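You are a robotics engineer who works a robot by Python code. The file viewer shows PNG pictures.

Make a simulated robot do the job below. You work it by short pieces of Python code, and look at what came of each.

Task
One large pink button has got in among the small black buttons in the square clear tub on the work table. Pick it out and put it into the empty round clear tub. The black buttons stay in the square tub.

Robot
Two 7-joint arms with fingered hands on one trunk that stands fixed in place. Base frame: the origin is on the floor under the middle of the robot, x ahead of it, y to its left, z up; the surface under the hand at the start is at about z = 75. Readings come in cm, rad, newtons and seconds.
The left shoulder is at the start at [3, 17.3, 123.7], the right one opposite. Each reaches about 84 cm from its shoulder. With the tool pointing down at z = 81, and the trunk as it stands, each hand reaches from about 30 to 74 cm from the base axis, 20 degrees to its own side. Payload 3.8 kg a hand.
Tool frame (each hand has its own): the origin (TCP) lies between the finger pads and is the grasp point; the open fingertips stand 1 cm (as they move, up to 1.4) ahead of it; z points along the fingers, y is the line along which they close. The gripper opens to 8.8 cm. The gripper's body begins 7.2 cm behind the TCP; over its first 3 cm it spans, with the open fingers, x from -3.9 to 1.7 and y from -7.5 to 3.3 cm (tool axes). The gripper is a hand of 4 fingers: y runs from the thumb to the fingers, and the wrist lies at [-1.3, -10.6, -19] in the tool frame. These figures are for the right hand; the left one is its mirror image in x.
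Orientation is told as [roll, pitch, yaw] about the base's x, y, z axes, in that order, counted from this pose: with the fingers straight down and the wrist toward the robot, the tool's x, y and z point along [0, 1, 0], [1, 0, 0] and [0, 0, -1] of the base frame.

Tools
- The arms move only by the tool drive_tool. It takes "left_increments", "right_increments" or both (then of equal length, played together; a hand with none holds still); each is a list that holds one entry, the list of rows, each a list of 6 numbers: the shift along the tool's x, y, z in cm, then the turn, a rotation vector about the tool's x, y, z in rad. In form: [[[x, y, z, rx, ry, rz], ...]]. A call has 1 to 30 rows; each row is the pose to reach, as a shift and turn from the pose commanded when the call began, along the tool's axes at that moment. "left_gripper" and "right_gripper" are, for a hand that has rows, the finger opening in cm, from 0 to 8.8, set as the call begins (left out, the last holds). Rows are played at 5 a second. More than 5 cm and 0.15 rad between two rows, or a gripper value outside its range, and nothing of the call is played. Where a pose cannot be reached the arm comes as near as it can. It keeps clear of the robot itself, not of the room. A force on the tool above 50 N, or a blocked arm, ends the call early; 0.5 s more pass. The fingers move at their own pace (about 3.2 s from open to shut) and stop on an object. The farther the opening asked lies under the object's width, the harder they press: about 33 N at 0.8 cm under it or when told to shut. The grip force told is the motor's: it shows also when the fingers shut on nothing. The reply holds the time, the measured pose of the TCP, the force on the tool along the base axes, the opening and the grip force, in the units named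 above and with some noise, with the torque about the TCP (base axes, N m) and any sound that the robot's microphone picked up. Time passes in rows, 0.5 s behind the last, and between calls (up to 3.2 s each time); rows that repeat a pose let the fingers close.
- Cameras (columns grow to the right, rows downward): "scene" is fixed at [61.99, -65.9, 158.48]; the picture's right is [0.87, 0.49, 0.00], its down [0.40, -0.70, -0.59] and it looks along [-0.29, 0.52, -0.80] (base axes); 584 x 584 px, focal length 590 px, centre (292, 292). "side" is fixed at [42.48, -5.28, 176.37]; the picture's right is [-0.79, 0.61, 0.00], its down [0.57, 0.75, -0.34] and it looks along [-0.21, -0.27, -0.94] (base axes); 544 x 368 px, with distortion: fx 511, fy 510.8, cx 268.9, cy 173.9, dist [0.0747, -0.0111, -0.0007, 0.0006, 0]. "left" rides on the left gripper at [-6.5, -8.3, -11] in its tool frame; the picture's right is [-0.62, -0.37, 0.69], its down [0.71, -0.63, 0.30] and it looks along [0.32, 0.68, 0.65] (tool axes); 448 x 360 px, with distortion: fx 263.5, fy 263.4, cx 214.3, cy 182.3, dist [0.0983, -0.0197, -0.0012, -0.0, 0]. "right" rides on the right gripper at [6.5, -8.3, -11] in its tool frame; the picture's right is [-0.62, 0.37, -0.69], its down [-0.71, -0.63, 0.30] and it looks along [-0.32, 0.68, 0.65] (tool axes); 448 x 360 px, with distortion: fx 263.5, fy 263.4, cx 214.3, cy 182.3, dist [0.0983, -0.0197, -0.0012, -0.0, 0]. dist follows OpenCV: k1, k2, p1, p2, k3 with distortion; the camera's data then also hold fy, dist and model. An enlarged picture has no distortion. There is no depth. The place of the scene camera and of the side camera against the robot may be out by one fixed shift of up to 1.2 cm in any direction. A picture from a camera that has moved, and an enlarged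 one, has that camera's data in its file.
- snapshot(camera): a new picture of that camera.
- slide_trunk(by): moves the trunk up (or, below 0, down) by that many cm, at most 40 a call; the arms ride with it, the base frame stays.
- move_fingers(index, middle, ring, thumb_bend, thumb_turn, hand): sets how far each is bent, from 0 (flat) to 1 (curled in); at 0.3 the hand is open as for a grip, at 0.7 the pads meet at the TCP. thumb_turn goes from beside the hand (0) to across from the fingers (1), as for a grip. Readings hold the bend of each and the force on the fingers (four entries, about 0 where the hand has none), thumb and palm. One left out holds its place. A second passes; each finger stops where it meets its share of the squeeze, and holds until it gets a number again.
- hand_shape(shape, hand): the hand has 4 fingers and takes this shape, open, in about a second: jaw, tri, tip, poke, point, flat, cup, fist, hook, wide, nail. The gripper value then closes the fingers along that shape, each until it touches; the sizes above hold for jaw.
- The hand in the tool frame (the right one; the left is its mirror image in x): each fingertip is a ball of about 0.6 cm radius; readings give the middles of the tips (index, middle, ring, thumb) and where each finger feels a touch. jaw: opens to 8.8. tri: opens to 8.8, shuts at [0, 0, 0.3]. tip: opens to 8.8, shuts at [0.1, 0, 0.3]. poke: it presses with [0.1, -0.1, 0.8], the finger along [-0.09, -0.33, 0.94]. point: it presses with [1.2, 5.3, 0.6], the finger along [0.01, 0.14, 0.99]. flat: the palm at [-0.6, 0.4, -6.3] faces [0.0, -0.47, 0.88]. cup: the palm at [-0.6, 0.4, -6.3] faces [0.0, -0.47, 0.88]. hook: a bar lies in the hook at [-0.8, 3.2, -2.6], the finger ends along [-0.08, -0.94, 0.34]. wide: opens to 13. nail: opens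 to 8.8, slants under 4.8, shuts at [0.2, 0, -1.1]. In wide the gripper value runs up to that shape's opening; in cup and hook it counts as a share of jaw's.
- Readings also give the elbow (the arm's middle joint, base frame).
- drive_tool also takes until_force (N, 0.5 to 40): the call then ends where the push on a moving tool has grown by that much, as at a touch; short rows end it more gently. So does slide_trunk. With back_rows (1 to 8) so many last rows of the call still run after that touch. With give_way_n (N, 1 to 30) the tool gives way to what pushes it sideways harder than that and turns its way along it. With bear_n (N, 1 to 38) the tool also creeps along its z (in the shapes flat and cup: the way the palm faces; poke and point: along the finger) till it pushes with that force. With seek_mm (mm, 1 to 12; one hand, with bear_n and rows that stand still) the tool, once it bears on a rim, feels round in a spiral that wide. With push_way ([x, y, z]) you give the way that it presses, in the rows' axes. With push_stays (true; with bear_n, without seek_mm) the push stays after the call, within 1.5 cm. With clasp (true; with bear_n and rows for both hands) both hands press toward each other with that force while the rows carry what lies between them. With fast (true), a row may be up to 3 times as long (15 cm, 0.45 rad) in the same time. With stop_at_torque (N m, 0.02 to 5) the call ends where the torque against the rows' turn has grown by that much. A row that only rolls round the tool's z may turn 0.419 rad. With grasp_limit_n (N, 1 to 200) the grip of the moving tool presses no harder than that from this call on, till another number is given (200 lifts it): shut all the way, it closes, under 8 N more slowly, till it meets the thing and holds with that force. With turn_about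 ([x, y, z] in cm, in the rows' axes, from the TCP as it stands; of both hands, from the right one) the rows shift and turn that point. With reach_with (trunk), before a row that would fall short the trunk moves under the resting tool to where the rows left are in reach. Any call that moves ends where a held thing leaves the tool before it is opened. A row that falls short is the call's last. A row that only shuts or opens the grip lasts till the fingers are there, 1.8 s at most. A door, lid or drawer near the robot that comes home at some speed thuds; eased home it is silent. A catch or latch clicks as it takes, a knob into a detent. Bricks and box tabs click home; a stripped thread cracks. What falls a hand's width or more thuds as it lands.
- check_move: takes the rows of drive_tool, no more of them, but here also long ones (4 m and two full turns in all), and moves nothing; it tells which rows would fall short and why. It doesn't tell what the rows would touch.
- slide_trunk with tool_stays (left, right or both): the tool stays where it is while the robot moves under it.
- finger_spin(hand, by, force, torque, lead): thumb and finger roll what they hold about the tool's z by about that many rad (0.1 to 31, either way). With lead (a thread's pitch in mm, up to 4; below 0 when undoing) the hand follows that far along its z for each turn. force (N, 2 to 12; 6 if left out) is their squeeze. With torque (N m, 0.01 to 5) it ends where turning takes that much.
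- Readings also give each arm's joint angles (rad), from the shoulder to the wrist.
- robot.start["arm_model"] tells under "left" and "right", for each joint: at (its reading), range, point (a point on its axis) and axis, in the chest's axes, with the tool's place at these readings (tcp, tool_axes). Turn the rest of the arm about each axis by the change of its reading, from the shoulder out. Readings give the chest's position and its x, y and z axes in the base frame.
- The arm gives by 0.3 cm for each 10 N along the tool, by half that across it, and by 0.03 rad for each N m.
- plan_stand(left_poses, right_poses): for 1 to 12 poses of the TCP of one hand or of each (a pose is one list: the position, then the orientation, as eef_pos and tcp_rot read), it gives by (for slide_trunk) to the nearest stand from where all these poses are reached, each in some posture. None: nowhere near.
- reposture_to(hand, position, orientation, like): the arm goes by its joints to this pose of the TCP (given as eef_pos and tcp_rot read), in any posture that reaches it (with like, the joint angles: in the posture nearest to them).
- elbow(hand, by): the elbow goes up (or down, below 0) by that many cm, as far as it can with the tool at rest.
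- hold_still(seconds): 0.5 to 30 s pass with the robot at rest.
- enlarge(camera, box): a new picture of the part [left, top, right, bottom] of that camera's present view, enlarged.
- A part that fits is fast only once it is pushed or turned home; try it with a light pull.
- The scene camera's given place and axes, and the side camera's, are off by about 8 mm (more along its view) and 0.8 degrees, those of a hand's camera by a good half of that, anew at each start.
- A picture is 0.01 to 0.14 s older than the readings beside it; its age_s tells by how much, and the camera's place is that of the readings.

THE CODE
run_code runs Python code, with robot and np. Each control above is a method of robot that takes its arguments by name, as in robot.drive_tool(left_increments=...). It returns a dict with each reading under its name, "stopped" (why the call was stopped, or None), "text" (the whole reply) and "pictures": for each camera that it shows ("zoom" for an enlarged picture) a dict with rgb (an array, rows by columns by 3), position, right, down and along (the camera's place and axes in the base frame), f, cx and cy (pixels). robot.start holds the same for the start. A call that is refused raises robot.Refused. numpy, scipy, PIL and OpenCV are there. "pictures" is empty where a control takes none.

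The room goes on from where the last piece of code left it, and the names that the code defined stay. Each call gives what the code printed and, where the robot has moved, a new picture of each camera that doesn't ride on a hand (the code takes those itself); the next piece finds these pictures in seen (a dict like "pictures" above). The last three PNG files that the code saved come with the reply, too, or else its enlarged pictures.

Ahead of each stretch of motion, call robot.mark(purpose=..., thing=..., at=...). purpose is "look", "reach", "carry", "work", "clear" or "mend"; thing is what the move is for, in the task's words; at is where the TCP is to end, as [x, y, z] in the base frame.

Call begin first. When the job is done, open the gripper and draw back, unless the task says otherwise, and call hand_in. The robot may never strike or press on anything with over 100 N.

Request:
begin()

```text
The code runs in /workdir/runs/start0.
time_s: 0.0
left_eef_pos: [46.19, -3.16, 103.69]
left_tcp_rot: [0.001, 0.0, 0.0]
left_ft_force: [0.3, 0.4, 0.3]
left_wrist_torque: [0.0, -0.01, 0.02]
left_gripper_width: 8.77
left_finger_force: 0.0
left_shape: jaw
left_bend: [0.3, 0.3, 0.3, 0.3, 0.97]
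left_finger forces: [0.1, 0.0, 0.0, 0.1, 0.1, 0.1]
left_fingertips: [[-0.54, 4.93, 0.17], [0.83, 5.0, 0.31], [2.42, 5.0, 0.0], [-0.02, -5.0, 0.13]]
left_joint angles: [-0.841, 0.848, -0.412, 2.068, 1.204, -0.33, -0.744]
left_elbow: [21.62, 6.39, 147.97]
right_eef_pos: [34.48, -41.99, 110.48]
right_tcp_rot: [0.0, 0.0, -0.001]
right_ft_force: [0.6, -0.2, 0.1]
right_wrist_torque: [-0.01, -0.02, -0.01]
right_gripper_width: 8.74
right_finger_force: 0.0
right_shape: jaw
right_bend: [0.3, 0.3, 0.3, 0.3, 0.97]
right_finger forces: [0.0, 0.1, 0.0, 0.1, 0.0, 0.1]
right_fingertips: [[0.41, 4.9, 0.23], [-0.91, 4.93, 0.32], [-2.31, 5.01, 0.03], [0.08, -4.96, 0.1]]
right_joint angles: [2.046, 0.351, 1.408, 2.225, -0.668, 0.192, -0.278]
right_elbow: [0.69, -39.04, 147.9]
trunk travel left (down, up): [-24.4, 34.6]
chest position: [-0.02, 0.03, 123.74]
chest axes: [[1.0, -0.0016, -0.0002], [0.0016, 1.0, 0.0002], [0.0002, -0.0002, 1.0]]
at 0 s; pictures: scene, side
```

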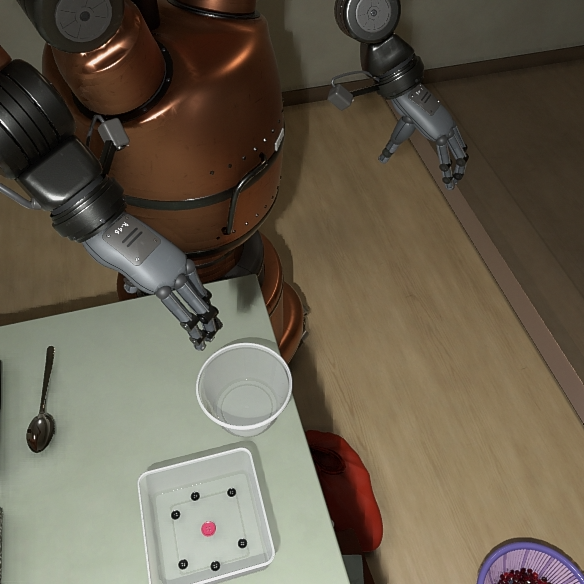

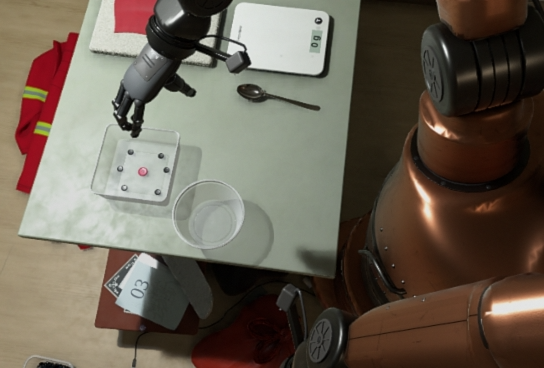

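```python
from PIL import Image
import cv2
print(robot.start.keys())
P0=robot.start['pictures']
for k,v in P0.items(): print(k,{a:b for a,b in v.items() if a!='rgb'})
zs=robot.enlarge(camera='scene',box=[125,434,285,584])['pictures']['zoom']
zd=robot.enlarge(camera='side',box=[80,112,192,216])['pictures']['zoom']
for z in (zs,zd): print({a:b for a,b in z.items() if a!='rgb'},z['rgb'].shape)
Image.fromarray(zs['rgb']).save('zs.png');Image.fromarray(zd['rgb']).save('zd.png')
r0=robot.snapshot(camera='right')['pictures']['right']
print({a:b for a,b in r0.items() if a!='rgb'})
Image.fromarray(r0['rgb']).save('r0.png')
print(robot.start['arm_model'])
```

```text
dict_keys(['stopped', 'text', 'time_s', 'left_eef_pos', 'left_tcp_rot', 'left_ft_force', 'left_wrist_torque', 'left_gripper_width', 'left_finger_force', 'left_shape', 'left_bend', 'left_finger forces', 'left_fingertips', 'left_joint angles', 'left_elbow', 'right_eef_pos', 'right_tcp_rot', 'right_ft_force', 'right_wrist_torque', 'right_gripper_width', 'right_finger_force', 'right_shape', 'right_bend', 'right_finger forces', 'right_fingertips', 'right_joint angles', 'right_elbow', 'trunk travel left (down, up)', 'chest position', 'chest axes', 'pictures', 'arm_model'])
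scene {'position': array([ 61.99, -65.9 , 158.48]), 'right': array([0.8711, 0.4911, 0.    ]), 'down': array([ 0.3952, -0.7011, -0.5935]), 'along': array([-0.2915,  0.5171, -0.8048]), 'f': 589.6, 'cx': 292.0, 'cy': 292.0, 'age_s': 0.123}
right {'position': array([ 26.41, -35.58, 121.52]), 'right': array([ 0.3691, -0.6192,  0.6931]), 'down': array([-0.6289, -0.7155, -0.3043]), 'along': array([ 0.6843, -0.3236, -0.6534]), 'f': 263.5, 'cx': 214.3, 'cy': 182.3, 'fy': 263.4, 'dist': array([ 0.0983, -0.0197, -0.0012, -0.    ,  0.    ]), 'model': 'radial', 'age_s': 0.104}
left {'position': array([ 37.95,  -9.71, 114.59]), 'right': array([-0.3679, -0.6205, -0.6926]), 'down': array([-0.6301,  0.7142, -0.3051]), 'along': array([ 0.6839,  0.3241, -0.6536]), 'f': 263.5, 'cx': 214.3, 'cy': 182.3, 'fy': 263.4, 'dist': array([ 0.0983, -0.0197, -0.0012, -0.    ,  0.    ]), 'model': 'radial', 'age_s': 0.135}
side {'position': array([ 42.48,  -5.28, 176.37]), 'right': array([-0.7942,  0.6077,  0.    ]), 'down': array([ 0.5716,  0.7471, -0.3393]), 'along': array([-0.2062, -0.2694, -0.9407]), 'f': 511.0, 'cx': 268.9, 'cy': 173.9, 'fy': 510.8, 'dist': array([ 0.0747, -0.0111, -0.0007,  0.0006,  0.    ]), 'model': 'radial', 'age_s': 0.11}
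{'position': array([ 61.99, -65.9 , 158.48]), 'right': array([0.8711, 0.4911, 0.    ]), 'down': array([ 0.3952, -0.7011, -0.5935]), 'along': array([-0.2915,  0.5171, -0.8048]), 'f': 2152.2, 'cx': 609.5, 'cy': -481.8, 'age_s': 0.123} (584, 584, 3)
{'position': array([ 42.48,  -5.28, 176.37]), 'right': array([-0.7942,  0.6077,  0.    ]), 'down': array([ 0.5716,  0.7471, -0.3393]), 'along': array([-0.2062, -0.2694, -0.9407]), 'f': 1827.4, 'cx': 743.7, 'cy': 220.9, 'age_s': 0.11} (371, 544, 3)
{'position': array([ 26.41, -35.58, 121.52]), 'right': array([ 0.3691, -0.6192,  0.6931]), 'down': array([-0.6289, -0.7155, -0.3043]), 'along': array([ 0.6843, -0.3236, -0.6534]), 'f': 263.5, 'cx': 214.3, 'cy': 182.3, 'fy': 263.4, 'dist': array([ 0.0983, -0.0197, -0.0012, -0.    ,  0.    ]), 'model': 'radial', 'age_s': 0.104}
{'left': {'at': [-0.84073, 0.84736, -0.41155, 2.06752, 1.20498, -0.32987, -0.74334], 'range': [[-2.25147, 2.25147], [-1.46608, 2.05949], [-2.56563, 2.56563], [0.03491, 2.56563], [-2.86234, 2.86234], [-2.00713, 2.00713], [-3.00197, 3.00197]], 'point': [[2.98, 11.94, -14.83], [2.98, 17.36, 0.02], [7.81, 14.49, 7.89], [21.58, 6.32, 24.19], [27.94, 2.61, 17.18], [35.63, -1.8, -1.01], [39.85, -1.8, -6.6]], 'axis': [[-0.0002, 0.3431, 0.9393], [0.7452, 0.6264, -0.2286], [-0.4997, 0.2976, -0.8135], [0.5064, 0.8623, 0.0044], [-0.3798, 0.2184, 0.8989], [-0.5419, 0.7351, -0.4075], [-0.6022, -0.0013, 0.7984]], 'slides': [False, False, False, False, False, False, False], 'tcp': [46.23, -3.04, -19.99], 'tool_axes': [[-0.0021, 1.0, 0.0], [1.0, 0.0021, 0.0004], [0.0004, 0.0, -1.0]]}, 'right': {'at': [2.04535, 0.35116, 1.40883, 2.22442, -0.66916, 0.19234, -0.27716], 'range': [[-2.25147, 2.25147], [-1.46608, 2.05949], [-2.56563, 2.56563], [0.03491, 2.56563], [-2.86234, 2.86234], [-2.00713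, 2.00713], [-3.00197, 3.00197]], 'point': [[2.98, -11.9, -14.83], [2.98, -17.32, 0.03], [1.45, -23.22, 7.55], [0.77, -38.85, 24.19], [9.1, -42.2, 19.42], [24.03, -43.24, 5.8], [28.24, -43.23, 0.21]], 'axis': [[0.0002, 0.3428, -0.9394], [0.8895, -0.4293, -0.1564], [-0.1574, -0.6093, 0.7772], [0.5667, 0.5888, 0.5764], [0.7377, -0.0511, -0.6732], [0.2169, 0.9622, 0.1646], [0.602, 0.0009, -0.7985]], 'slides': [False, False, False, False, False, False, False], 'tcp': [34.62, -41.96, -13.18], 'tool_axes': [[-0.0016, 1.0, -0.0001], [1.0, 0.0016, 0.0002], [0.0002, 0.0, -1.0]]}}
at 0 s; pictures: zs.png, zd.png, r0.png
```

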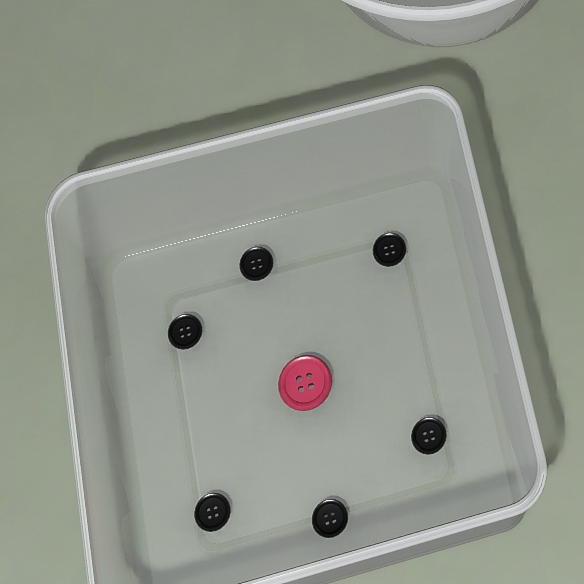

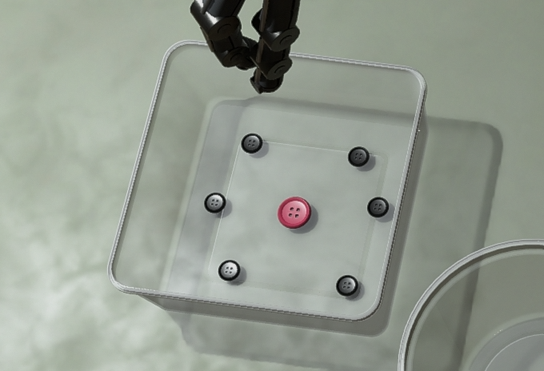

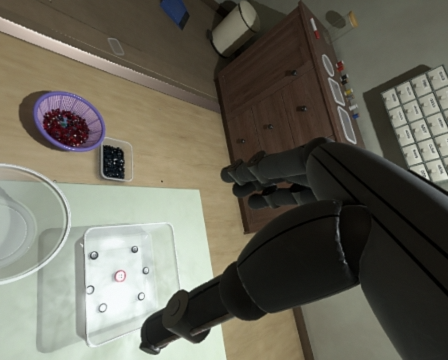

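```python
def ray(p,u,v):
    fy=p.get('fy',p['f'])
    if 'dist' in p and p['dist'] is not None:
        K=np.array([[p['f'],0,p['cx']],[0,fy,p['cy']],[0,0,1]])
        x,y=cv2.undistortPoints(np.array([[[u,v]]],float),K,np.array(p['dist']))[0,0]
    else: x,y=(u-p['cx'])/p['f'],(v-p['cy'])/fy
    d=x*p['right']+y*p['down']+p['along']
    return np.array(p['position'],float),d/np.linalg.norm(d)
def proj(p,X):
    d=np.array(X,float)-p['position']; x,y=d@p['right']/(d@p['along']),d@p['down']/(d@p['along'])
    if p.get('dist') is not None:
        k1,k2,p1,p2,k3=p['dist'];r2=x*x+y*y;s=1+k1*r2+k2*r2*r2+k3*r2**3
        x,y=x*s+2*p1*x*y+p2*(r2+2*x*x),y*s+p1*(r2+2*y*y)+2*p2*x*y
    return np.array([x*p['f']+p['cx'],y*p.get('fy',p['f'])+p['cy']])
def tri(*rs):
    A=np.zeros((3,3));b=np.zeros(3)
    for o,d in rs:
        M=np.eye(3)-np.outer(d,d);A+=M;b+=M@o
    X=np.linalg.solve(A,b)
    return X,[round(float(np.linalg.norm(np.cross(X-o,d))),2) for o,d in rs]
def onz(r,z):
    o,d=r;return o+d*(z-o[2])/d[2]
np.set_printoptions(precision=2,suppress=True)
pairs={'pink':((305,382),(294,212)),'a':((256,263),(377.5,206.5)),'b':((389,249),(347,285)),'c':((428,435),(229,270)),'d':((329.5,517),(214,202)),'e':((212,511),(251.5,143)),'f':((184.5,331),(358,156.5))}
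for k,(a,b) in pairs.items(): print(k,*tri(ray(zs,*a),ray(zd,*b)))
for k,(a,b) in {'c1':((56,187),(420,72)),'c2':((450,92),(374,317)),'c3':((538,501),(112,285))}.items(): print(k,*tri(ray(zs,*a),ray(zd,*b)))
zr=robot.enlarge(camera='right',box=[60,210,210,360])['pictures']['zoom']
Image.fromarray(zr['rgb']).save('zr.png')
zs2=robot.enlarge(camera='scene',box=[180,325,310,455])['pictures']['zoom']
zd2=robot.enlarge(camera='side',box=[155,170,275,260])['pictures']['zoom']
Image.fromarray(zs2['rgb']).save('zs2.png');Image.fromarray(zd2['rgb']).save('zd2.png')
```

```text
pink [ 40.91 -52.14  72.31] [0.08, 0.08]
a [ 36.68 -49.35  72.35] [0.09, 0.09]
b [ 40.93 -46.29  72.28] [0.06, 0.06]
c [ 46.02 -51.43  72.18] [0.07, 0.07]
d [ 44.41 -55.67  72.27] [0.09, 0.09]
e [ 40.5  -57.62  72.2 ] [0.12, 0.12]
f [ 35.79 -52.85  72.3 ] [0.12, 0.12]
c1 [ 30.49 -51.99  79.02] [0.04, 0.04]
c2 [ 40.98 -41.42  78.15] [0.1, 0.1]
c3 [ 51.56 -52.3   77.63] [0.09, 0.09]
at 0 s; pictures: zr.png, zs2.png, zd2.png
```

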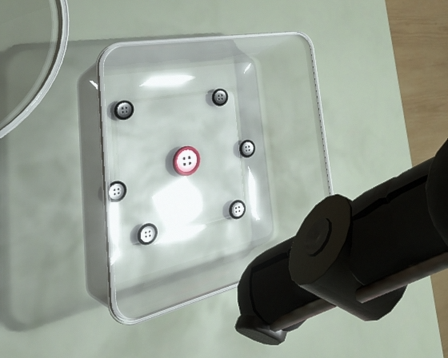

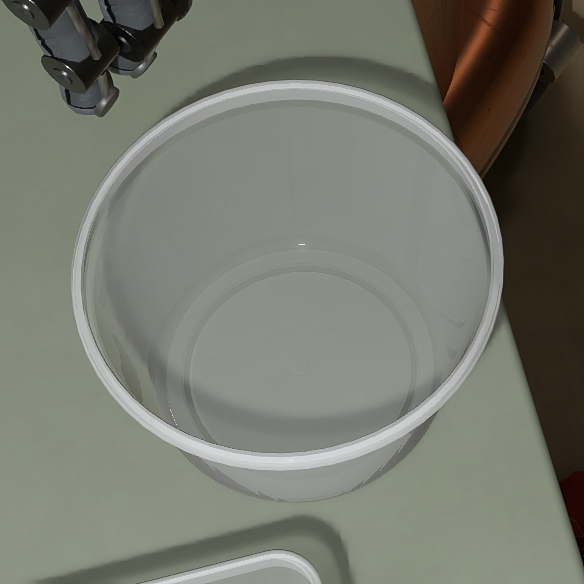

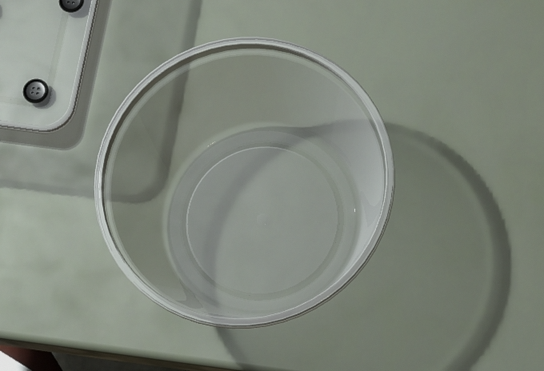

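```python
rp={'pink':(186.5,160.5),'b':(123.5,109.5),'c':(219.5,97.5),'d':(247,148.5),'e':(237,209.5),'f':(147.5,233.5),'a':(116.5,190.5)}
for k,(a,b) in pairs.items():
    print(k,*tri(ray(zs,*a),ray(zd,*b),ray(zr,*rp[k])),'| s-r',*tri(ray(zs,*a),ray(zr,*rp[k])),'| d-r',*tri(ray(zd,*b),ray(zr,*rp[k])))
for z in (72,73,74,75,76):
    print(z,onz(ray(zs,*pairs['pink'][0]),z),onz(ray(zd,*pairs['pink'][1]),z),onz(ray(zr,*rp['pink']),z))
from scipy.spatial.transform import Rotation as Rot
R0=np.array([[0,1,0],[1,0,0],[0,0,-1.]]).T
def Rof(rpy): return Rot.from_euler('xyz',rpy).as_matrix()@R0
s=robot.start
tips={h:np.array(s[h+'_eef_pos'])+np.array(s[h+'_fingertips'])@Rof(s[h+'_tcp_rot']).T for h in('left','right')}
print(tips)
def ov(cam,box,pts,name):
    z=robot.enlarge(camera=cam,box=box)['pictures']['zoom']
    im=z['rgb'].copy()
    for X in pts:
        u=proj(z,X);cv2.circle(im,(int(round(u[0])),int(round(u[1]))),3,(255,0,0),-1);print(name,u)
    Image.fromarray(im).save(name);return z
t1=ov('scene',[150,270,247,367],tips['right'],'t1.png')
t2=ov('scene',[372,105,478,205],tips['left'],'t2.png')
t3=ov('side',[100,70,210,145],tips['right'],'t3.png')
```

```text
pink [ 41.49 -52.05  74.25] [0.47, 0.89, 0.79] | s-r [ 41.76 -52.36  75.13] [0.35, 0.35] | d-r [ 41.2  -50.84  76.72] [0.67, 0.67]
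a [ 37.32 -49.33  74.04] [0.43, 0.82, 0.78] | s-r [ 37.61 -49.63  74.99] [0.34, 0.34] | d-r [ 37.21 -48.33  76.29] [0.68, 0.68]
b [ 41.5  -46.28  74.05] [0.48, 0.82, 0.78] | s-r [ 41.76 -46.61  74.95] [0.38, 0.38] | d-r [ 41.3  -45.45  76.03] [0.67, 0.67]
c [ 46.51 -51.31  74.28] [0.52, 0.91, 0.8] | s-r [ 46.74 -51.65  75.14] [0.38, 0.38] | d-r [ 46.09 -50.2   76.53] [0.67, 0.67]
d [ 44.93 -55.47  74.38] [0.51, 0.91, 0.78] | s-r [ 45.16 -55.78  75.21] [0.36, 0.36] | d-r [ 44.48 -54.06  76.97] [0.64, 0.64]
e [ 41.1  -57.43  74.28] [0.48, 0.93, 0.79] | s-r [ 41.36 -57.72  75.15] [0.33, 0.33] | d-r [ 40.74 -55.76  77.26] [0.65, 0.65]
f [ 36.43 -52.79  74.05] [0.43, 0.85, 0.78] | s-r [ 36.73 -53.08  75.  ] [0.32, 0.32] | d-r [ 36.34 -51.54  76.63] [0.68, 0.68]
72 [ 40.75 -52.12  72.  ] [ 40.97 -52.25  72.  ] [ 43.03 -53.21  72.  ]
73 [ 41.   -52.28  73.  ] [ 40.99 -51.8   73.  ] [ 42.7  -52.85  73.  ]
74 [ 41.24 -52.44  74.  ] [ 41.   -51.35  74.  ] [ 42.36 -52.5   74.  ]
75 [ 41.49 -52.6   75.  ] [ 41.02 -50.9   75.  ] [ 42.03 -52.14  75.  ]
76 [ 41.74 -52.75  76.  ] [ 41.03 -50.45  76.  ] [ 41.69 -51.79  76.  ]
{'left': array([[ 51.12,  -3.7 , 103.52],
       [ 51.19,  -2.33, 103.38],
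       [ 51.19,  -0.74, 103.69],
       [ 41.19,  -3.18, 103.56]]), 'right': array([[ 39.38, -41.58, 110.25],
       [ 39.41, -42.9 , 110.16],
       [ 39.49, -44.31, 110.45],
       [ 29.52, -41.91, 110.38]])}
t1.png [380.13 294.26]
t1.png [336.44 357.29]
t1.png [288.44 414.12]
t1.png [-111.98   67.6 ]
t2.png [419.79 422.71]
t2.png [440.9  394.53]
t2.png [466.01 346.98]
t2.png [ 57.44 276.91]
t3.png [148.82 287.76]
t3.png [124.25 256.49]
t3.png [ 93.43 218.67]
t3.png [426.72  92.58]
at 0 s; pictures: t1.png, t2.png, t3.png
```

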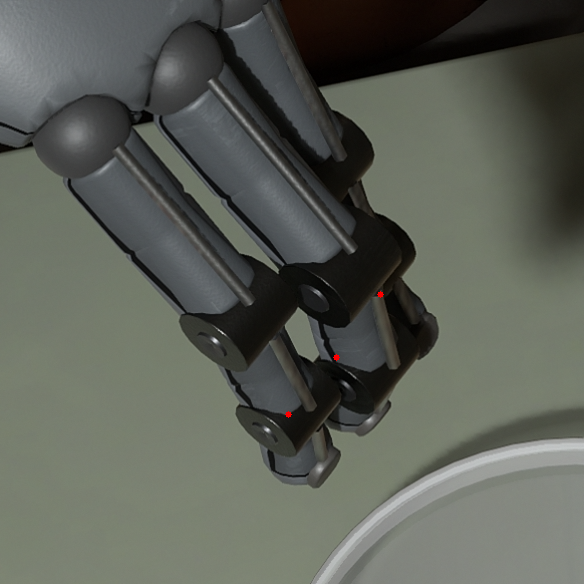

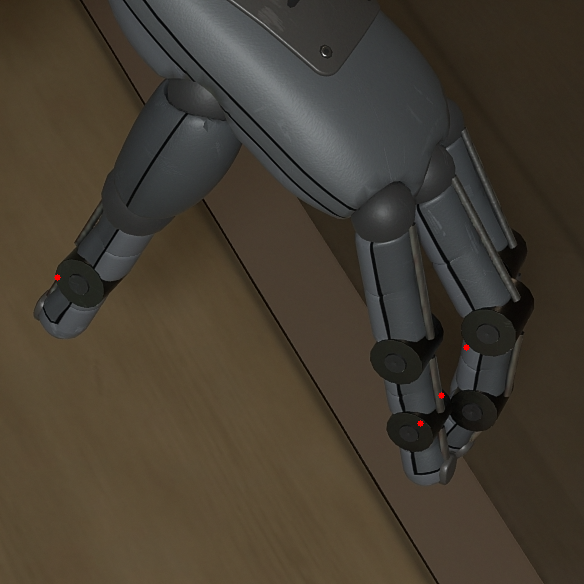

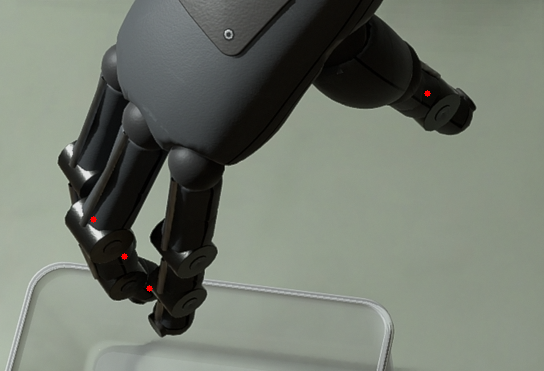

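```python
t4=ov('right',[200,140,290,220],tips['right'],'t4.png')
t5=ov('right',[120,280,210,360],tips['right'],'t5.png')
zr2=robot.enlarge(camera='right',box=[0,150,150,300])['pictures']['zoom'];Image.fromarray(zr2['rgb']).save('zr2.png')
```

```text
t4.png [132.55 161.27]
t4.png [179.75 222.37]
t4.png [246.44 275.56]
t4.png [-186.81  804.41]
t5.png [ 498.45 -480.76]
t5.png [ 548.07 -416.54]
t5.png [ 618.17 -360.63]
t5.png [162.78 195.23]
at 0 s; pictures: t4.png, t5.png, zr2.png
```

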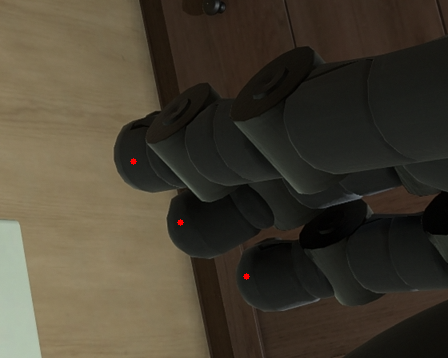

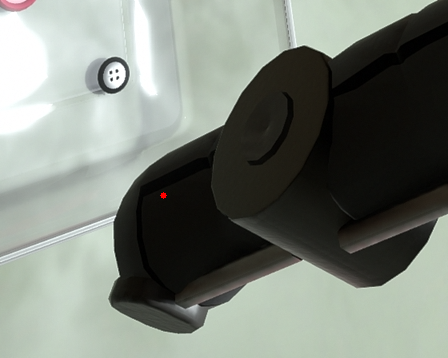

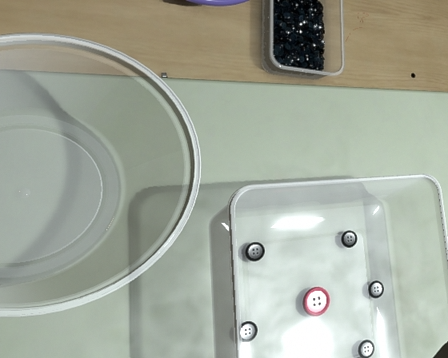

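```python
from scipy.optimize import least_squares
def corr(p,c):
    B=np.array([p['right'],p['down'],p['along']]).T
    q=dict(p);B2=B@Rot.from_rotvec(c[3:]).as_matrix()
    q['position']=p['position']+B@c[:3];q['right'],q['down'],q['along']=B2.T
    return q
names=list(pairs)+['rc']
obs=[]
for k in pairs: obs+=[(0,zs,k,pairs[k][0],1.),(1,zd,k,pairs[k][1],1.),(2,zr,k,rp[k],1.)]
obs+=[(0,zs2,'rc',(301,367),3),(1,zd2,'rc',(263,221),3),(2,zr2,'rc',(25,192),2)]
known=[(0,t1,tips['right'][2],(297,458),8),(0,t1,tips['right'][1],(352,404),8),(0,t1,tips['right'][0],(404,335),10),(0,t2,tips['left'][0],(428,462),6),(0,t2,tips['left'][3],(66,315),6),
(1,t3,tips['right'][0],(173,317),5),(1,t3,tips['right'][3],(452,116),5),
(2,t4,tips['right'][0],(150,155),9),(2,t4,tips['right'][1],(203,222),9),(2,t4,tips['right'][2],(273,275),9),(2,t5,tips['right'][3],(187,235),20)]
def ba(obs,known):
    def res(x):
        C=x[:18].reshape(3,6);X=dict(zip(names,x[18:].reshape(-1,3)));r=[]
        for i,p,k,u,sg in obs: r+=list((proj(corr(p,C[i]),X[k])-u)/sg)
        for i,p,Y,u,sg in known: r+=list((proj(corr(p,C[i]),Y)-u)/sg)
        for i,(a,b) in enumerate([(.8,.012),(.8,.012),(.35,.007)]): r+=list(C[i,:3]/a)+list(C[i,3:]/b)
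        zz=np.array([X[k][2] for k in 'abcdef']);r+=list((zz-zz.mean())/.05)
        return np.array(r)
    x0=np.r_[np.zeros(18),np.tile([41,-50,75.],len(names))]
    so=least_squares(res,x0);cov=np.linalg.inv(so.jac.T@so.jac)
    print('cost',so.cost,'sd',np.sqrt(np.diag(cov))[18:21])
    return so.x[:18].reshape(3,6),dict(zip(names,so.x[18:].reshape(-1,3)))
C,X=ba(obs,known);print(np.round(C,3).tolist());print(X)
def rims(C):
    rim=[(corr(zs2,C[0]),[(72,290),(300,81),(503,258),(288,469)]),(corr(zd2,C[1]),[(95,182),(245,38),(394,182),(245,328)]),(corr(zr2,C[2]),[(201,168),(32,33),(10,316)])]
    def f(x): return [np.linalg.norm(onz(ray(p,*u),x[2])[:2]-x[:2])-x[3] for p,us in rim for u in us]
    so=least_squares(f,[38,-35,84,7]);print('round rim',so.x,so.fun)
    for k,(a,b,c) in {'c1':((56,187),(420,72),(116,318)),'c2':((450,92),(374,317),(105,49)),'c3':((538,501),(112,285),(308,37))}.items(): print(k,*tri(ray(corr(zs,C[0]),*a),ray(corr(zd,C[1]),*b),ray(corr(zr,C[2]),*c)))
rims(C)
p=corr(zs,C[0]);z=X['pink'][2]
print('pink dia',np.linalg.norm(onz(ray(p,278,383),z)-onz(ray(p,332,381),z)),'black',np.linalg.norm(onz(ray(p,411,435),z)-onz(ray(p,446,435),z)))
```

```text
cost 7.309747276501895 sd [0.17 0.19 0.43]
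[[-0.729, -0.4, 0.276, 0.006, 0.008, -0.007], [-0.375, -0.678, 0.283, 0.0, -0.006, 0.003], [-0.268, -0.136, 0.24, -0.01, -0.002, -0.004]]
{'pink': array([ 41.33, -51.83,  75.79]), 'a': array([ 37.25, -49.14,  75.75]), 'b': array([ 41.33, -46.18,  75.73]), 'c': array([ 46.25, -51.14,  75.74]), 'd': array([ 44.7 , -55.22,  75.76]), 'e': array([ 40.94, -57.11,  75.75]), 'f': array([ 36.39, -52.52,  75.74]), 'rc': array([ 36.16, -33.92,  75.27])}
round rim [ 36.13 -33.95  82.65   6.89] [-0.03  0.03 -0.01  0.02 -0.02 -0.01 -0.02  0.01  0.01 -0.02  0.03]
c1 [ 31.14 -51.68  81.79] [0.03, 0.19, 0.18]
c2 [ 41.37 -41.56  81.41] [0.13, 0.17, 0.12]
c3 [ 51.6  -52.    81.29] [0.09, 0.17, 0.13]
pink dia 1.9823587327674326 black 1.271363917591219
at 0 s; pictures: none, as the robot has not moved
```

```python
cmd={'p':np.array(s['right_eef_pos'],float),'R':Rof([0,0,0])}
def rows_to(pts,Rs=None):
    out=[]
    for i,p in enumerate(pts):
        rv=Rot.from_matrix(cmd['R'].T@Rs[i]).as_rotvec() if Rs is not None else np.zeros(3)
        out.append([float(v) for v in np.r_[cmd['R'].T@(np.array(p)-cmd['p']),rv]])
    return [out]
def ease(n):
    t=np.arange(1,n+1)/n;return t*t*(3-2*t)
def bez(P,n):
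    from math import comb
    P=np.array(P,float);m=len(P)-1;t=np.linspace(0,1,400)
    c=sum(comb(m,i)*np.outer((1-t)**(m-i)*t**i,P[i]) for i in range(m+1))
    L=np.r_[0,np.cumsum(np.linalg.norm(np.diff(c,axis=0),axis=1))]
    return np.array([np.interp(ease(n)*L[-1],L,c[:,j]) for j in range(3)]).T
def show(r):
    print('stopped:',r['stopped'])
    print('\n'.join(l for l in r['text'].split('\n') if not l.startswith(('left_','chest','trunk'))))
goal=np.array([41.33,-52.0,83.0])
print(robot.check_move(right_increments=rows_to([goal,[41.33,-52,75.5],[41.33,-52,87],[37,-34,87],[37,-34,76]]))['text'])
```

```text
every row is in reach
right fingertips at the last pose, as now bent (base frame): [[41.9, -33.6, 75.8], [42.0, -35.0, 75.7], [42.0, -36.4, 76.0], [32.0, -34.1, 75.9]]
at 0 s; pictures: scene, side
```

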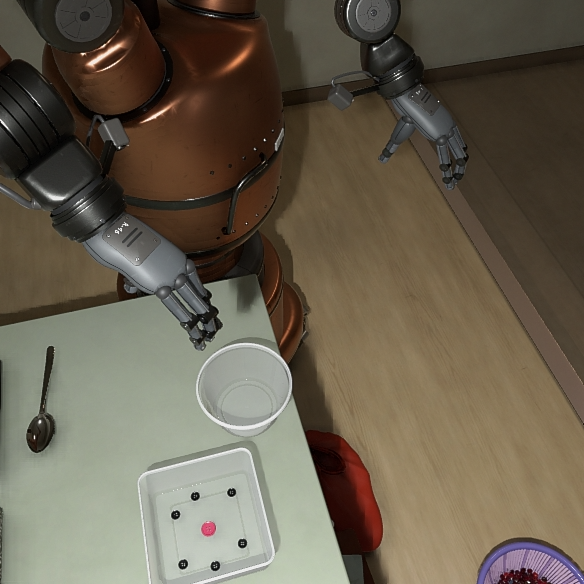

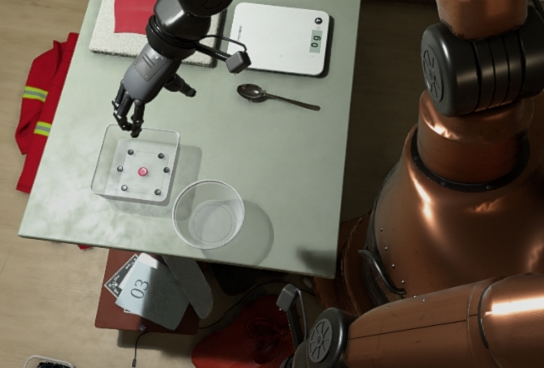

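```python
goal=np.array([41.33,-52.0,81.0])
robot.mark(purpose='reach',thing='large pink button',at=goal.tolist())
r=robot.hand_shape(shape='nail',hand='right');show(r)
pts=bez([cmd['p'],[41.33,-52,99],goal],15)
r=robot.drive_tool(right_increments=rows_to(pts),right_gripper=3.0);cmd['p']=pts[-1];show(r)
rs=robot.snapshot(camera='right');r1=rs['pictures']['right'];Image.fromarray(r1['rgb']).save('r1.png');print(rs['text'])
```

```text
stopped: None
time_s: 0.9
right_eef_pos: [34.49, -42.0, 110.44]
right_tcp_rot: [0.0, 0.0, -0.001]
right_ft_force: [0.2, -0.4, -0.3]
right_wrist_torque: [0.03, -0.01, 0.02]
right_gripper_width: 8.79
right_finger_force: 0.0
right_shape: nail
right_bend: [0.31, 0.9, 0.92, 0.33, 0.97]
right_finger forces: [0.0, 0.0, 0.1, 0.0, 0.0, 0.1]
right_fingertips: [[0.02, 4.93, 0.25], [-0.76, -0.36, -3.48], [-2.08, -0.59, -4.25], [0.08, -4.96, 0.1]]
right_joint angles: [2.053, 0.354, 1.412, 2.225, -0.67, 0.192, -0.279]
right_elbow: [0.76, -38.91, 148.22]
stopped: None
time_s: 4.3
right_eef_pos: [41.45, -52.17, 80.99]
right_tcp_rot: [0.0, 0.0, -0.001]
right_ft_force: [-0.4, 0.1, -0.8]
right_wrist_torque: [0.0, 0.01, 0.02]
right_gripper_width: 3.04
right_finger_force: 0.0
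right_shape: nail
right_bend: [0.66, 0.93, 0.95, 0.47, 1.0]
right_finger forces: [0.1, 0.1, 0.0, 0.0, 0.0, 0.0]
right_fingertips: [[0.07, 2.13, -1.1], [-0.69, -0.31, -3.87], [-2.15, -0.57, -4.67], [0.05, -2.1, -1.19]]
right_joint angles: [1.386, 1.204, 0.649, 1.435, -0.979, 0.091, -0.449]
right_elbow: [10.88, -48.74, 121.93]
right joints allow a turn about the tool's z of: [0.0, -1.047]
taken
at 4 s; pictures: scene, side, r1.png
```

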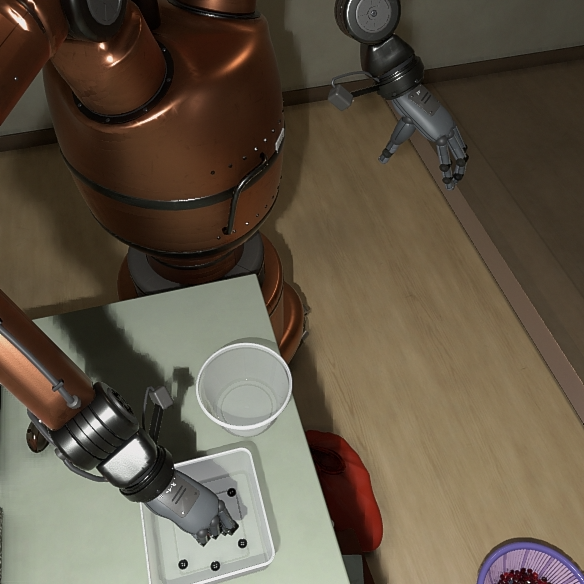

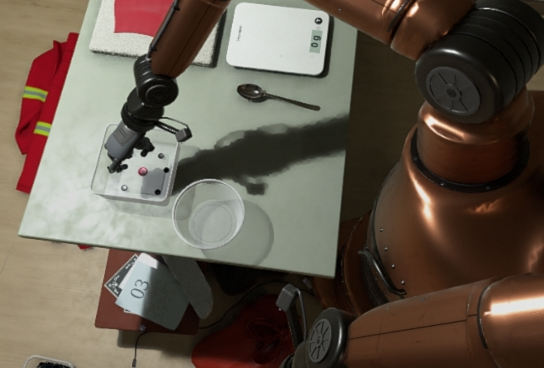

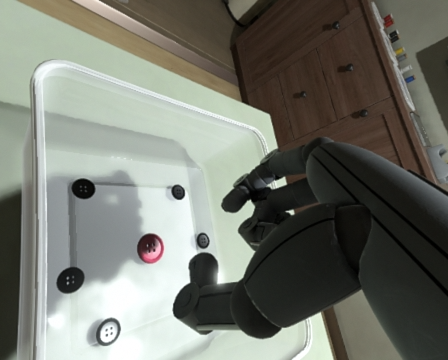

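```python
def tipsof(r): return np.array(r['right_eef_pos'])+np.array(r['right_fingertips'])@Rof(r['right_tcp_rot']).T
T1=tipsof(r);print(T1)
def ov2(cam,box,pts,name):
    z=robot.enlarge(camera=cam,box=box)['pictures']['zoom'];q=corr(z,C[['scene','side','right'].index(cam)])
    im=(255*(z['rgb']/255.)**.7).astype(np.uint8)
    im=cv2.resize(im,None,fx=2,fy=2,interpolation=cv2.INTER_CUBIC)
    for Y in pts:
        u=proj(q,Y);cv2.circle(im,(int(round(2*u[0])),int(round(2*u[1]))),3,(0,255,0),-1);print(name,2*u)
    Image.fromarray(im).save(name);return z
u1=ov2('right',[45,160,270,355],[X[k] for k in pairs]+[T1[0],T1[3]],'u1.png')
u2=ov2('side',[100,135,175,200],[X['pink'],T1[0],T1[3]],'u2.png')
u3=ov2('right',[130,175,260,295],[X['pink'],T1[0],T1[3]],'u3.png')
print(u1['position'],r1['position'],u3['position'])
```

```text
[[ 43.58 -52.1   82.09]
 [ 41.14 -52.86  84.86]
 [ 40.88 -54.32  85.66]
 [ 39.35 -52.12  82.18]]
u1.png [418.92 318.03]
u1.png [131.7  425.89]
u1.png [170.76  92.02]
u1.png [519.65 110.71]
u1.png [613.7  294.34]
u1.png [597.23 509.05]
u1.png [270.8 615.8]
u1.png [733.01 153.88]
u1.png [629.77 387.16]
u2.png [599.49 415.51]
u2.png [394.29 353.02]
u2.png [599.27 211.77]
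u3.png [188.97 417.23]
u3.png [690.3  155.23]
u3.png [525.52 527.57]
[ 33.33 -45.75  91.87] [ 33.33 -45.75  91.87] [ 33.33 -45.75  91.87]
at 4 s; pictures: u1.png, u2.png, u3.png
```

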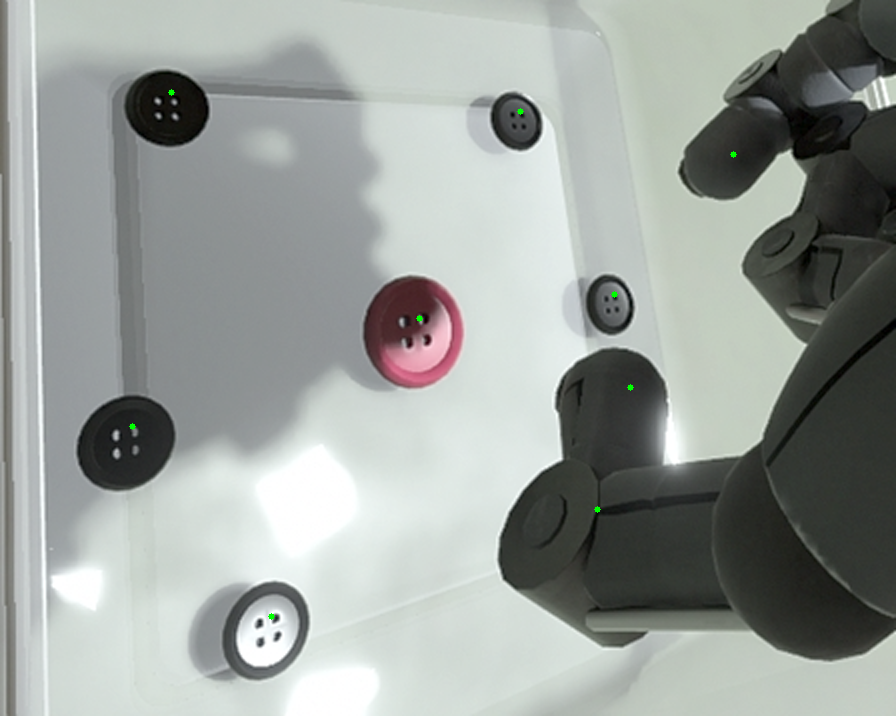

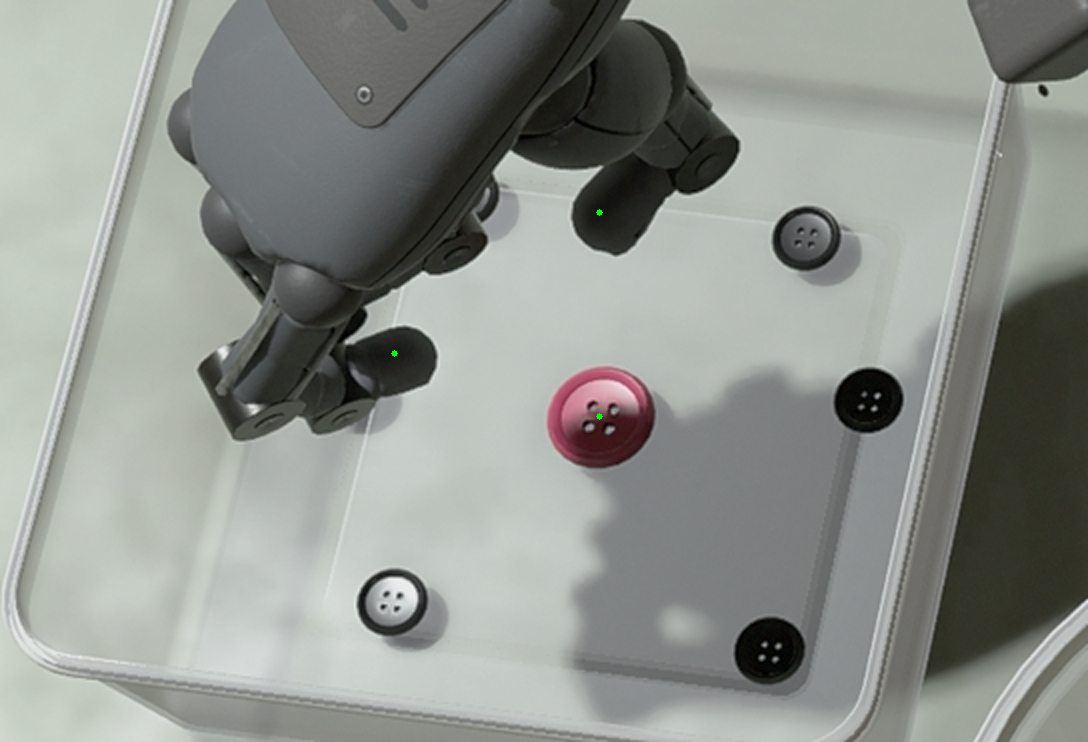

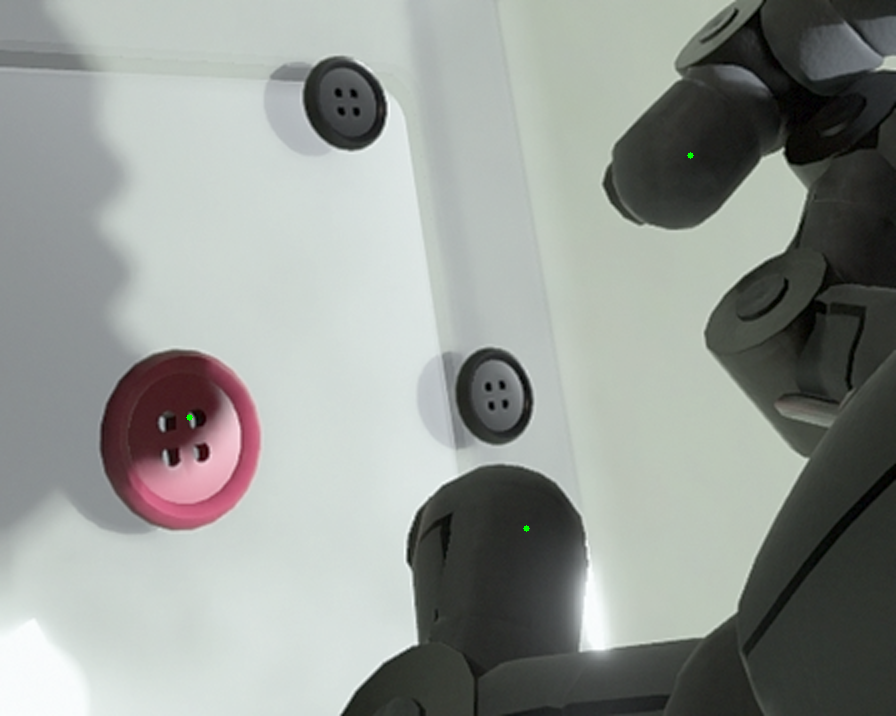

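```python
o1={'pink':(414,331),'a':(126,443),'b':(167,108),'c':(517,121),'d':(611,304),'f':(267,631)}
obs2=obs+[(2,u1,k,np.array(v)/2,1.) for k,v in o1.items()]
known2=known+[(2,u3,T1[0],(337,84),4),(2,u3,T1[3],(251,274),5),(1,u2,T1[0],(201.5,179.5),2.5),(1,u2,T1[3],(303,108.5),2.5)]
C,X=ba(obs2,known2);print(np.round(C,3).tolist());print(X);rims(C)
for i,p,Y,u,sg in known2: print(i,proj(corr(p,C[i]),Y)-u)
print(r.keys())
```

```text
cost 11.601921442126462 sd [0.07 0.07 0.13]
[[-0.533, -0.661, -0.077, 0.002, 0.005, -0.008], [-0.196, -0.471, 0.147, 0.003, -0.008, 0.003], [-0.123, -0.292, 0.378, -0.015, -0.004, -0.007]]
{'pink': array([ 41.35, -52.07,  75.58]), 'a': array([ 37.24, -49.37,  75.55]), 'b': array([ 41.35, -46.4 ,  75.54]), 'c': array([ 46.3 , -51.37,  75.55]), 'd': array([ 44.75, -55.48,  75.57]), 'e': array([ 40.97, -57.39,  75.55]), 'f': array([ 36.39, -52.78,  75.56]), 'rc': array([ 36.16, -34.09,  75.1 ])}
round rim [ 36.14 -34.08  82.54   6.92] [ 0.01  0.03 -0.02  0.02 -0.03 -0.01 -0.01  0.02  0.03 -0.01 -0.01]
c1 [ 31.13 -51.9   81.67] [0.02, 0.17, 0.19]
c2 [ 41.4  -41.72  81.29] [0.12, 0.18, 0.13]
c3 [ 51.68 -52.21  81.13] [0.07, 0.16, 0.13]
0 [ 4.9  -0.91]
0 [-2.21 -4.08]
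0 [-10.37   1.81]
0 [-0.46  1.22]
0 [ 0.72 -1.41]
1 [ 2.05 -2.58]
1 [-0.06  1.89]
2 [-3.34  7.15]
2 [-8.86  2.3 ]
2 [-11.44   3.63]
2 [-17.01 -12.55]
2 [ 2.54 -1.85]
2 [ 3.05 -2.17]
1 [-1.37 -0.62]
1 [-0.57 -0.06]
dict_keys(['stopped', 'text', 'time_s', 'left_eef_pos', 'left_tcp_rot', 'left_ft_force', 'left_wrist_torque', 'left_gripper_width', 'left_finger_force', 'left_shape', 'left_bend', 'left_finger forces', 'left_fingertips', 'left_joint angles', 'left_elbow', 'right_eef_pos', 'right_tcp_rot', 'right_ft_force', 'right_wrist_torque', 'right_gripper_width', 'right_finger_force', 'right_shape', 'right_bend', 'right_finger forces', 'right_fingertips', 'right_joint angles', 'right_elbow', "right joints allow a turn about the tool's z of", 'trunk travel left (down, up)', 'chest position', 'chest axes', 'pictures'])
at 4 s; pictures: none, as the robot has not moved
```

```python
goal=np.array([41.27,-52.02,75.4])
robot.mark(purpose='reach',thing='large pink button',at=[41.35,-52.15,74.8])
pts=bez([cmd['p'],goal],7)
r=robot.drive_tool(right_increments=rows_to(pts));cmd['p']=pts[-1];show(r)
T2=tipsof(r);print(T2,(T2[0]+T2[3])/2)
u3=ov2('right',[150,175,280,295],[X['pink'],T2[0],T2[3]],'u3.png')
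u2=ov2('side',[110,145,175,200],[X['pink'],T2[0],T2[3]],'u2.png')
```

```text
stopped: None
time_s: 6.0
right_eef_pos: [41.47, -52.16, 75.37]
right_tcp_rot: [0.002, 0.0, -0.001]
right_ft_force: [-0.2, -0.1, -0.4]
right_wrist_torque: [0.01, 0.0, 0.0]
right_gripper_width: 3.04
right_finger_force: 0.0
right_shape: nail
right_bend: [0.66, 0.93, 0.95, 0.47, 1.0]
right_finger forces: [0.0, 0.1, 0.0, 0.1, 0.0, 0.0]
right_fingertips: [[0.07, 2.13, -1.1], [-0.69, -0.31, -3.87], [-2.15, -0.57, -4.67], [0.05, -2.1, -1.19]]
right_joint angles: [1.405, 1.396, 0.712, 1.264, -1.014, 0.131, -0.559]
right_elbow: [10.7, -47.65, 115.55]
right joints allow a turn about the tool's z of: [0.0, -0.873]
[[ 43.6  -52.09  76.47]
 [ 41.16 -52.86  79.24]
 [ 40.9  -54.32  80.04]
 [ 39.37 -52.11  76.56]] [ 41.49 -52.1   76.52]
u3.png [421.5  348.42]
u3.png [577.1  154.05]
u3.png [412.22 528.17]
u2.png [544.2  357.16]
u2.png [406.43 419.46]
u2.png [635.39 260.37]
at 6 s; pictures: scene, side, u3.png, u2.png
```

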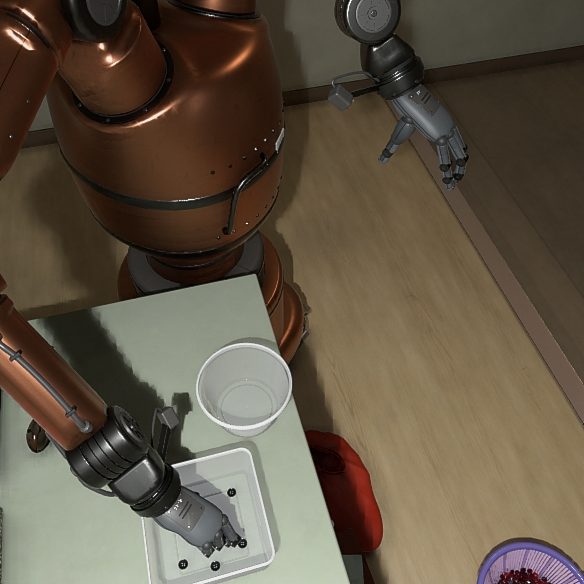

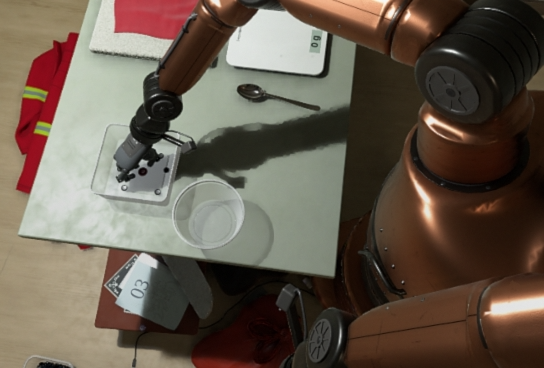

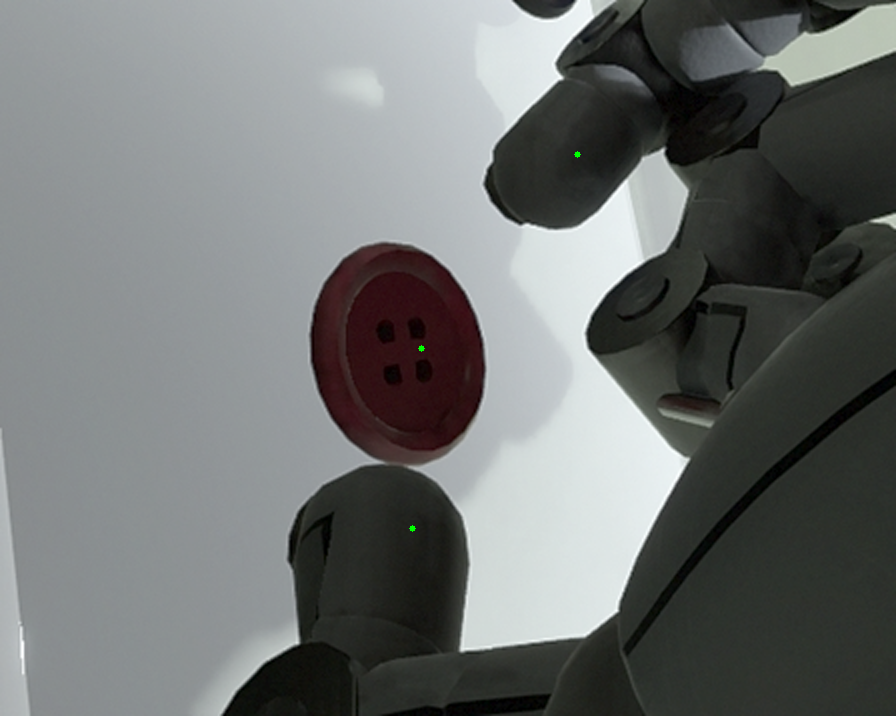

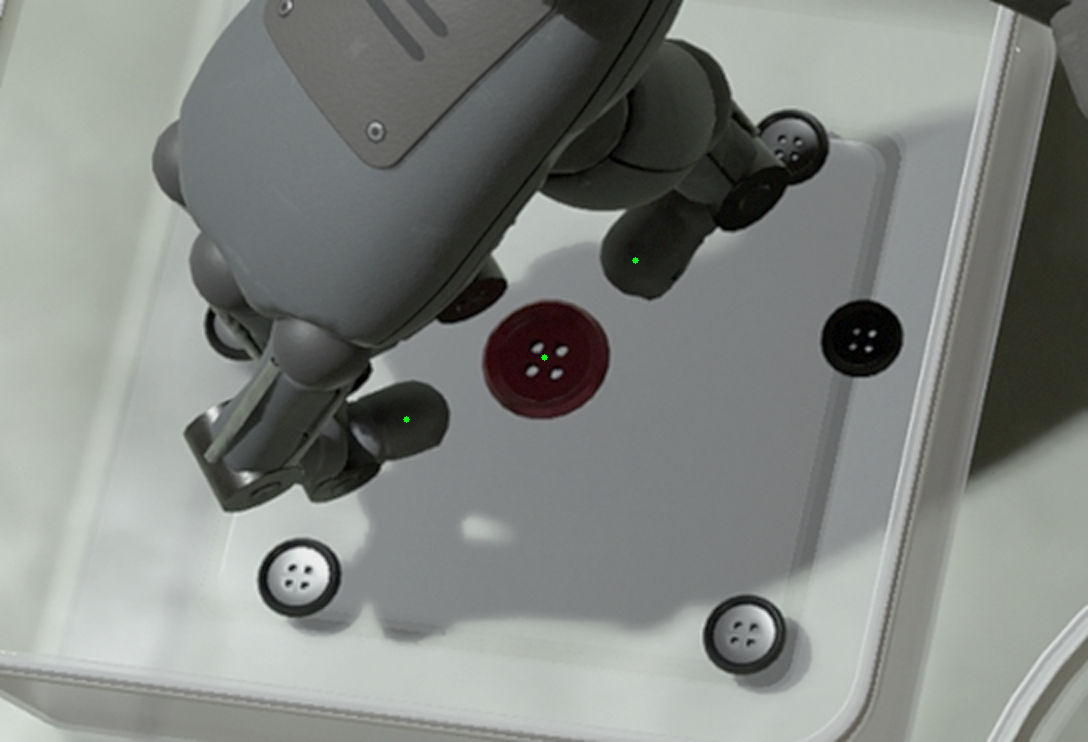

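```python
robot.mark(purpose='reach',thing='large pink button',at=[41.35,-52.15,74.7])
r=robot.drive_tool(right_increments=[[[0,-0.1,0,0,0,0]]*5],bear_n=3);show(r)
if r['right_ft_force'][2]>1.5 or abs(r['right_ft_force'][2])>2:
    r=robot.drive_tool(right_increments=[[[0,0,0,0,0,0]]*8],right_gripper=0,grasp_limit_n=5,bear_n=3);show(r)
T2=tipsof(r);print(T2,(T2[0]+T2[3])/2)
u3=ov2('right',[150,175,280,295],[],'u3.png')
u2=ov2('side',[110,145,175,200],[],'u2.png')
```

```text
stopped: None
time_s: 7.2
right_eef_pos: [41.47, -52.18, 74.9]
right_tcp_rot: [0.0, -0.002, -0.003]
right_ft_force: [0.7, -0.5, 3.2]
right_mean force: [0.1, -0.26, 1.07]
right_wrist_torque: [0.02, -0.1, -0.02]
right_gripper_width: 3.08
right_finger_force: 0.1
right_shape: nail
right_bend: [0.67, 0.93, 0.95, 0.47, 1.0]
right_finger forces: [3.1, 0.0, 0.0, 0.1, 0.0, 0.1]
right_fingertips: [[0.07, 2.13, -1.1], [-0.69, -0.31, -3.87], [-2.15, -0.57, -4.67], [0.05, -2.1, -1.19]]
right_touch: [[0.45, 1.75, -0.53], -, -, -]
right_joint angles: [1.407, 1.408, 0.716, 1.257, -1.016, 0.127, -0.565]
right_elbow: [10.32, -47.71, 115.38]
right joints allow a turn about the tool's z of: [1.396, -0.873]
stopped: None
time_s: 10.2
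right_eef_pos: [41.34, -52.19, 74.88]
right_tcp_rot: [0.0, 0.001, -0.001]
right_ft_force: [-0.4, 0.2, 3.1]
right_mean force: [-0.55, 0.53, 3.38]
right_wrist_torque: [-0.01, 0.02, -0.01]
right_gripper_width: 1.41
right_finger_force: 4.7
right_shape: nail
right_bend: [0.74, 1.0, 1.0, 0.5, 1.0]
right_finger forces: [5.1, 0.0, 0.0, 0.1, 6.2, 0.1]
right_fingertips: [[0.28, 1.02, -0.99], [-0.62, -0.21, -4.8], [-2.02, -0.41, -5.46], [0.22, -1.79, -1.12]]
right_touch: [[0.05, 0.54, -0.7], -, -, [0.12, -1.36, -0.7]]
right_joint angles: [1.408, 1.405, 0.716, 1.26, -1.016, 0.131, -0.565]
right_elbow: [10.32, -47.71, 115.38]
right joints allow a turn about the tool's z of: [1.396, -0.873]
[[ 42.36 -51.91  75.87]
 [ 41.13 -52.81  79.68]
 [ 40.93 -54.21  80.34]
 [ 39.55 -51.97  76.  ]] [ 40.96 -51.94  75.94]
at 10 s; pictures: scene, side, u3.png, u2.png
```

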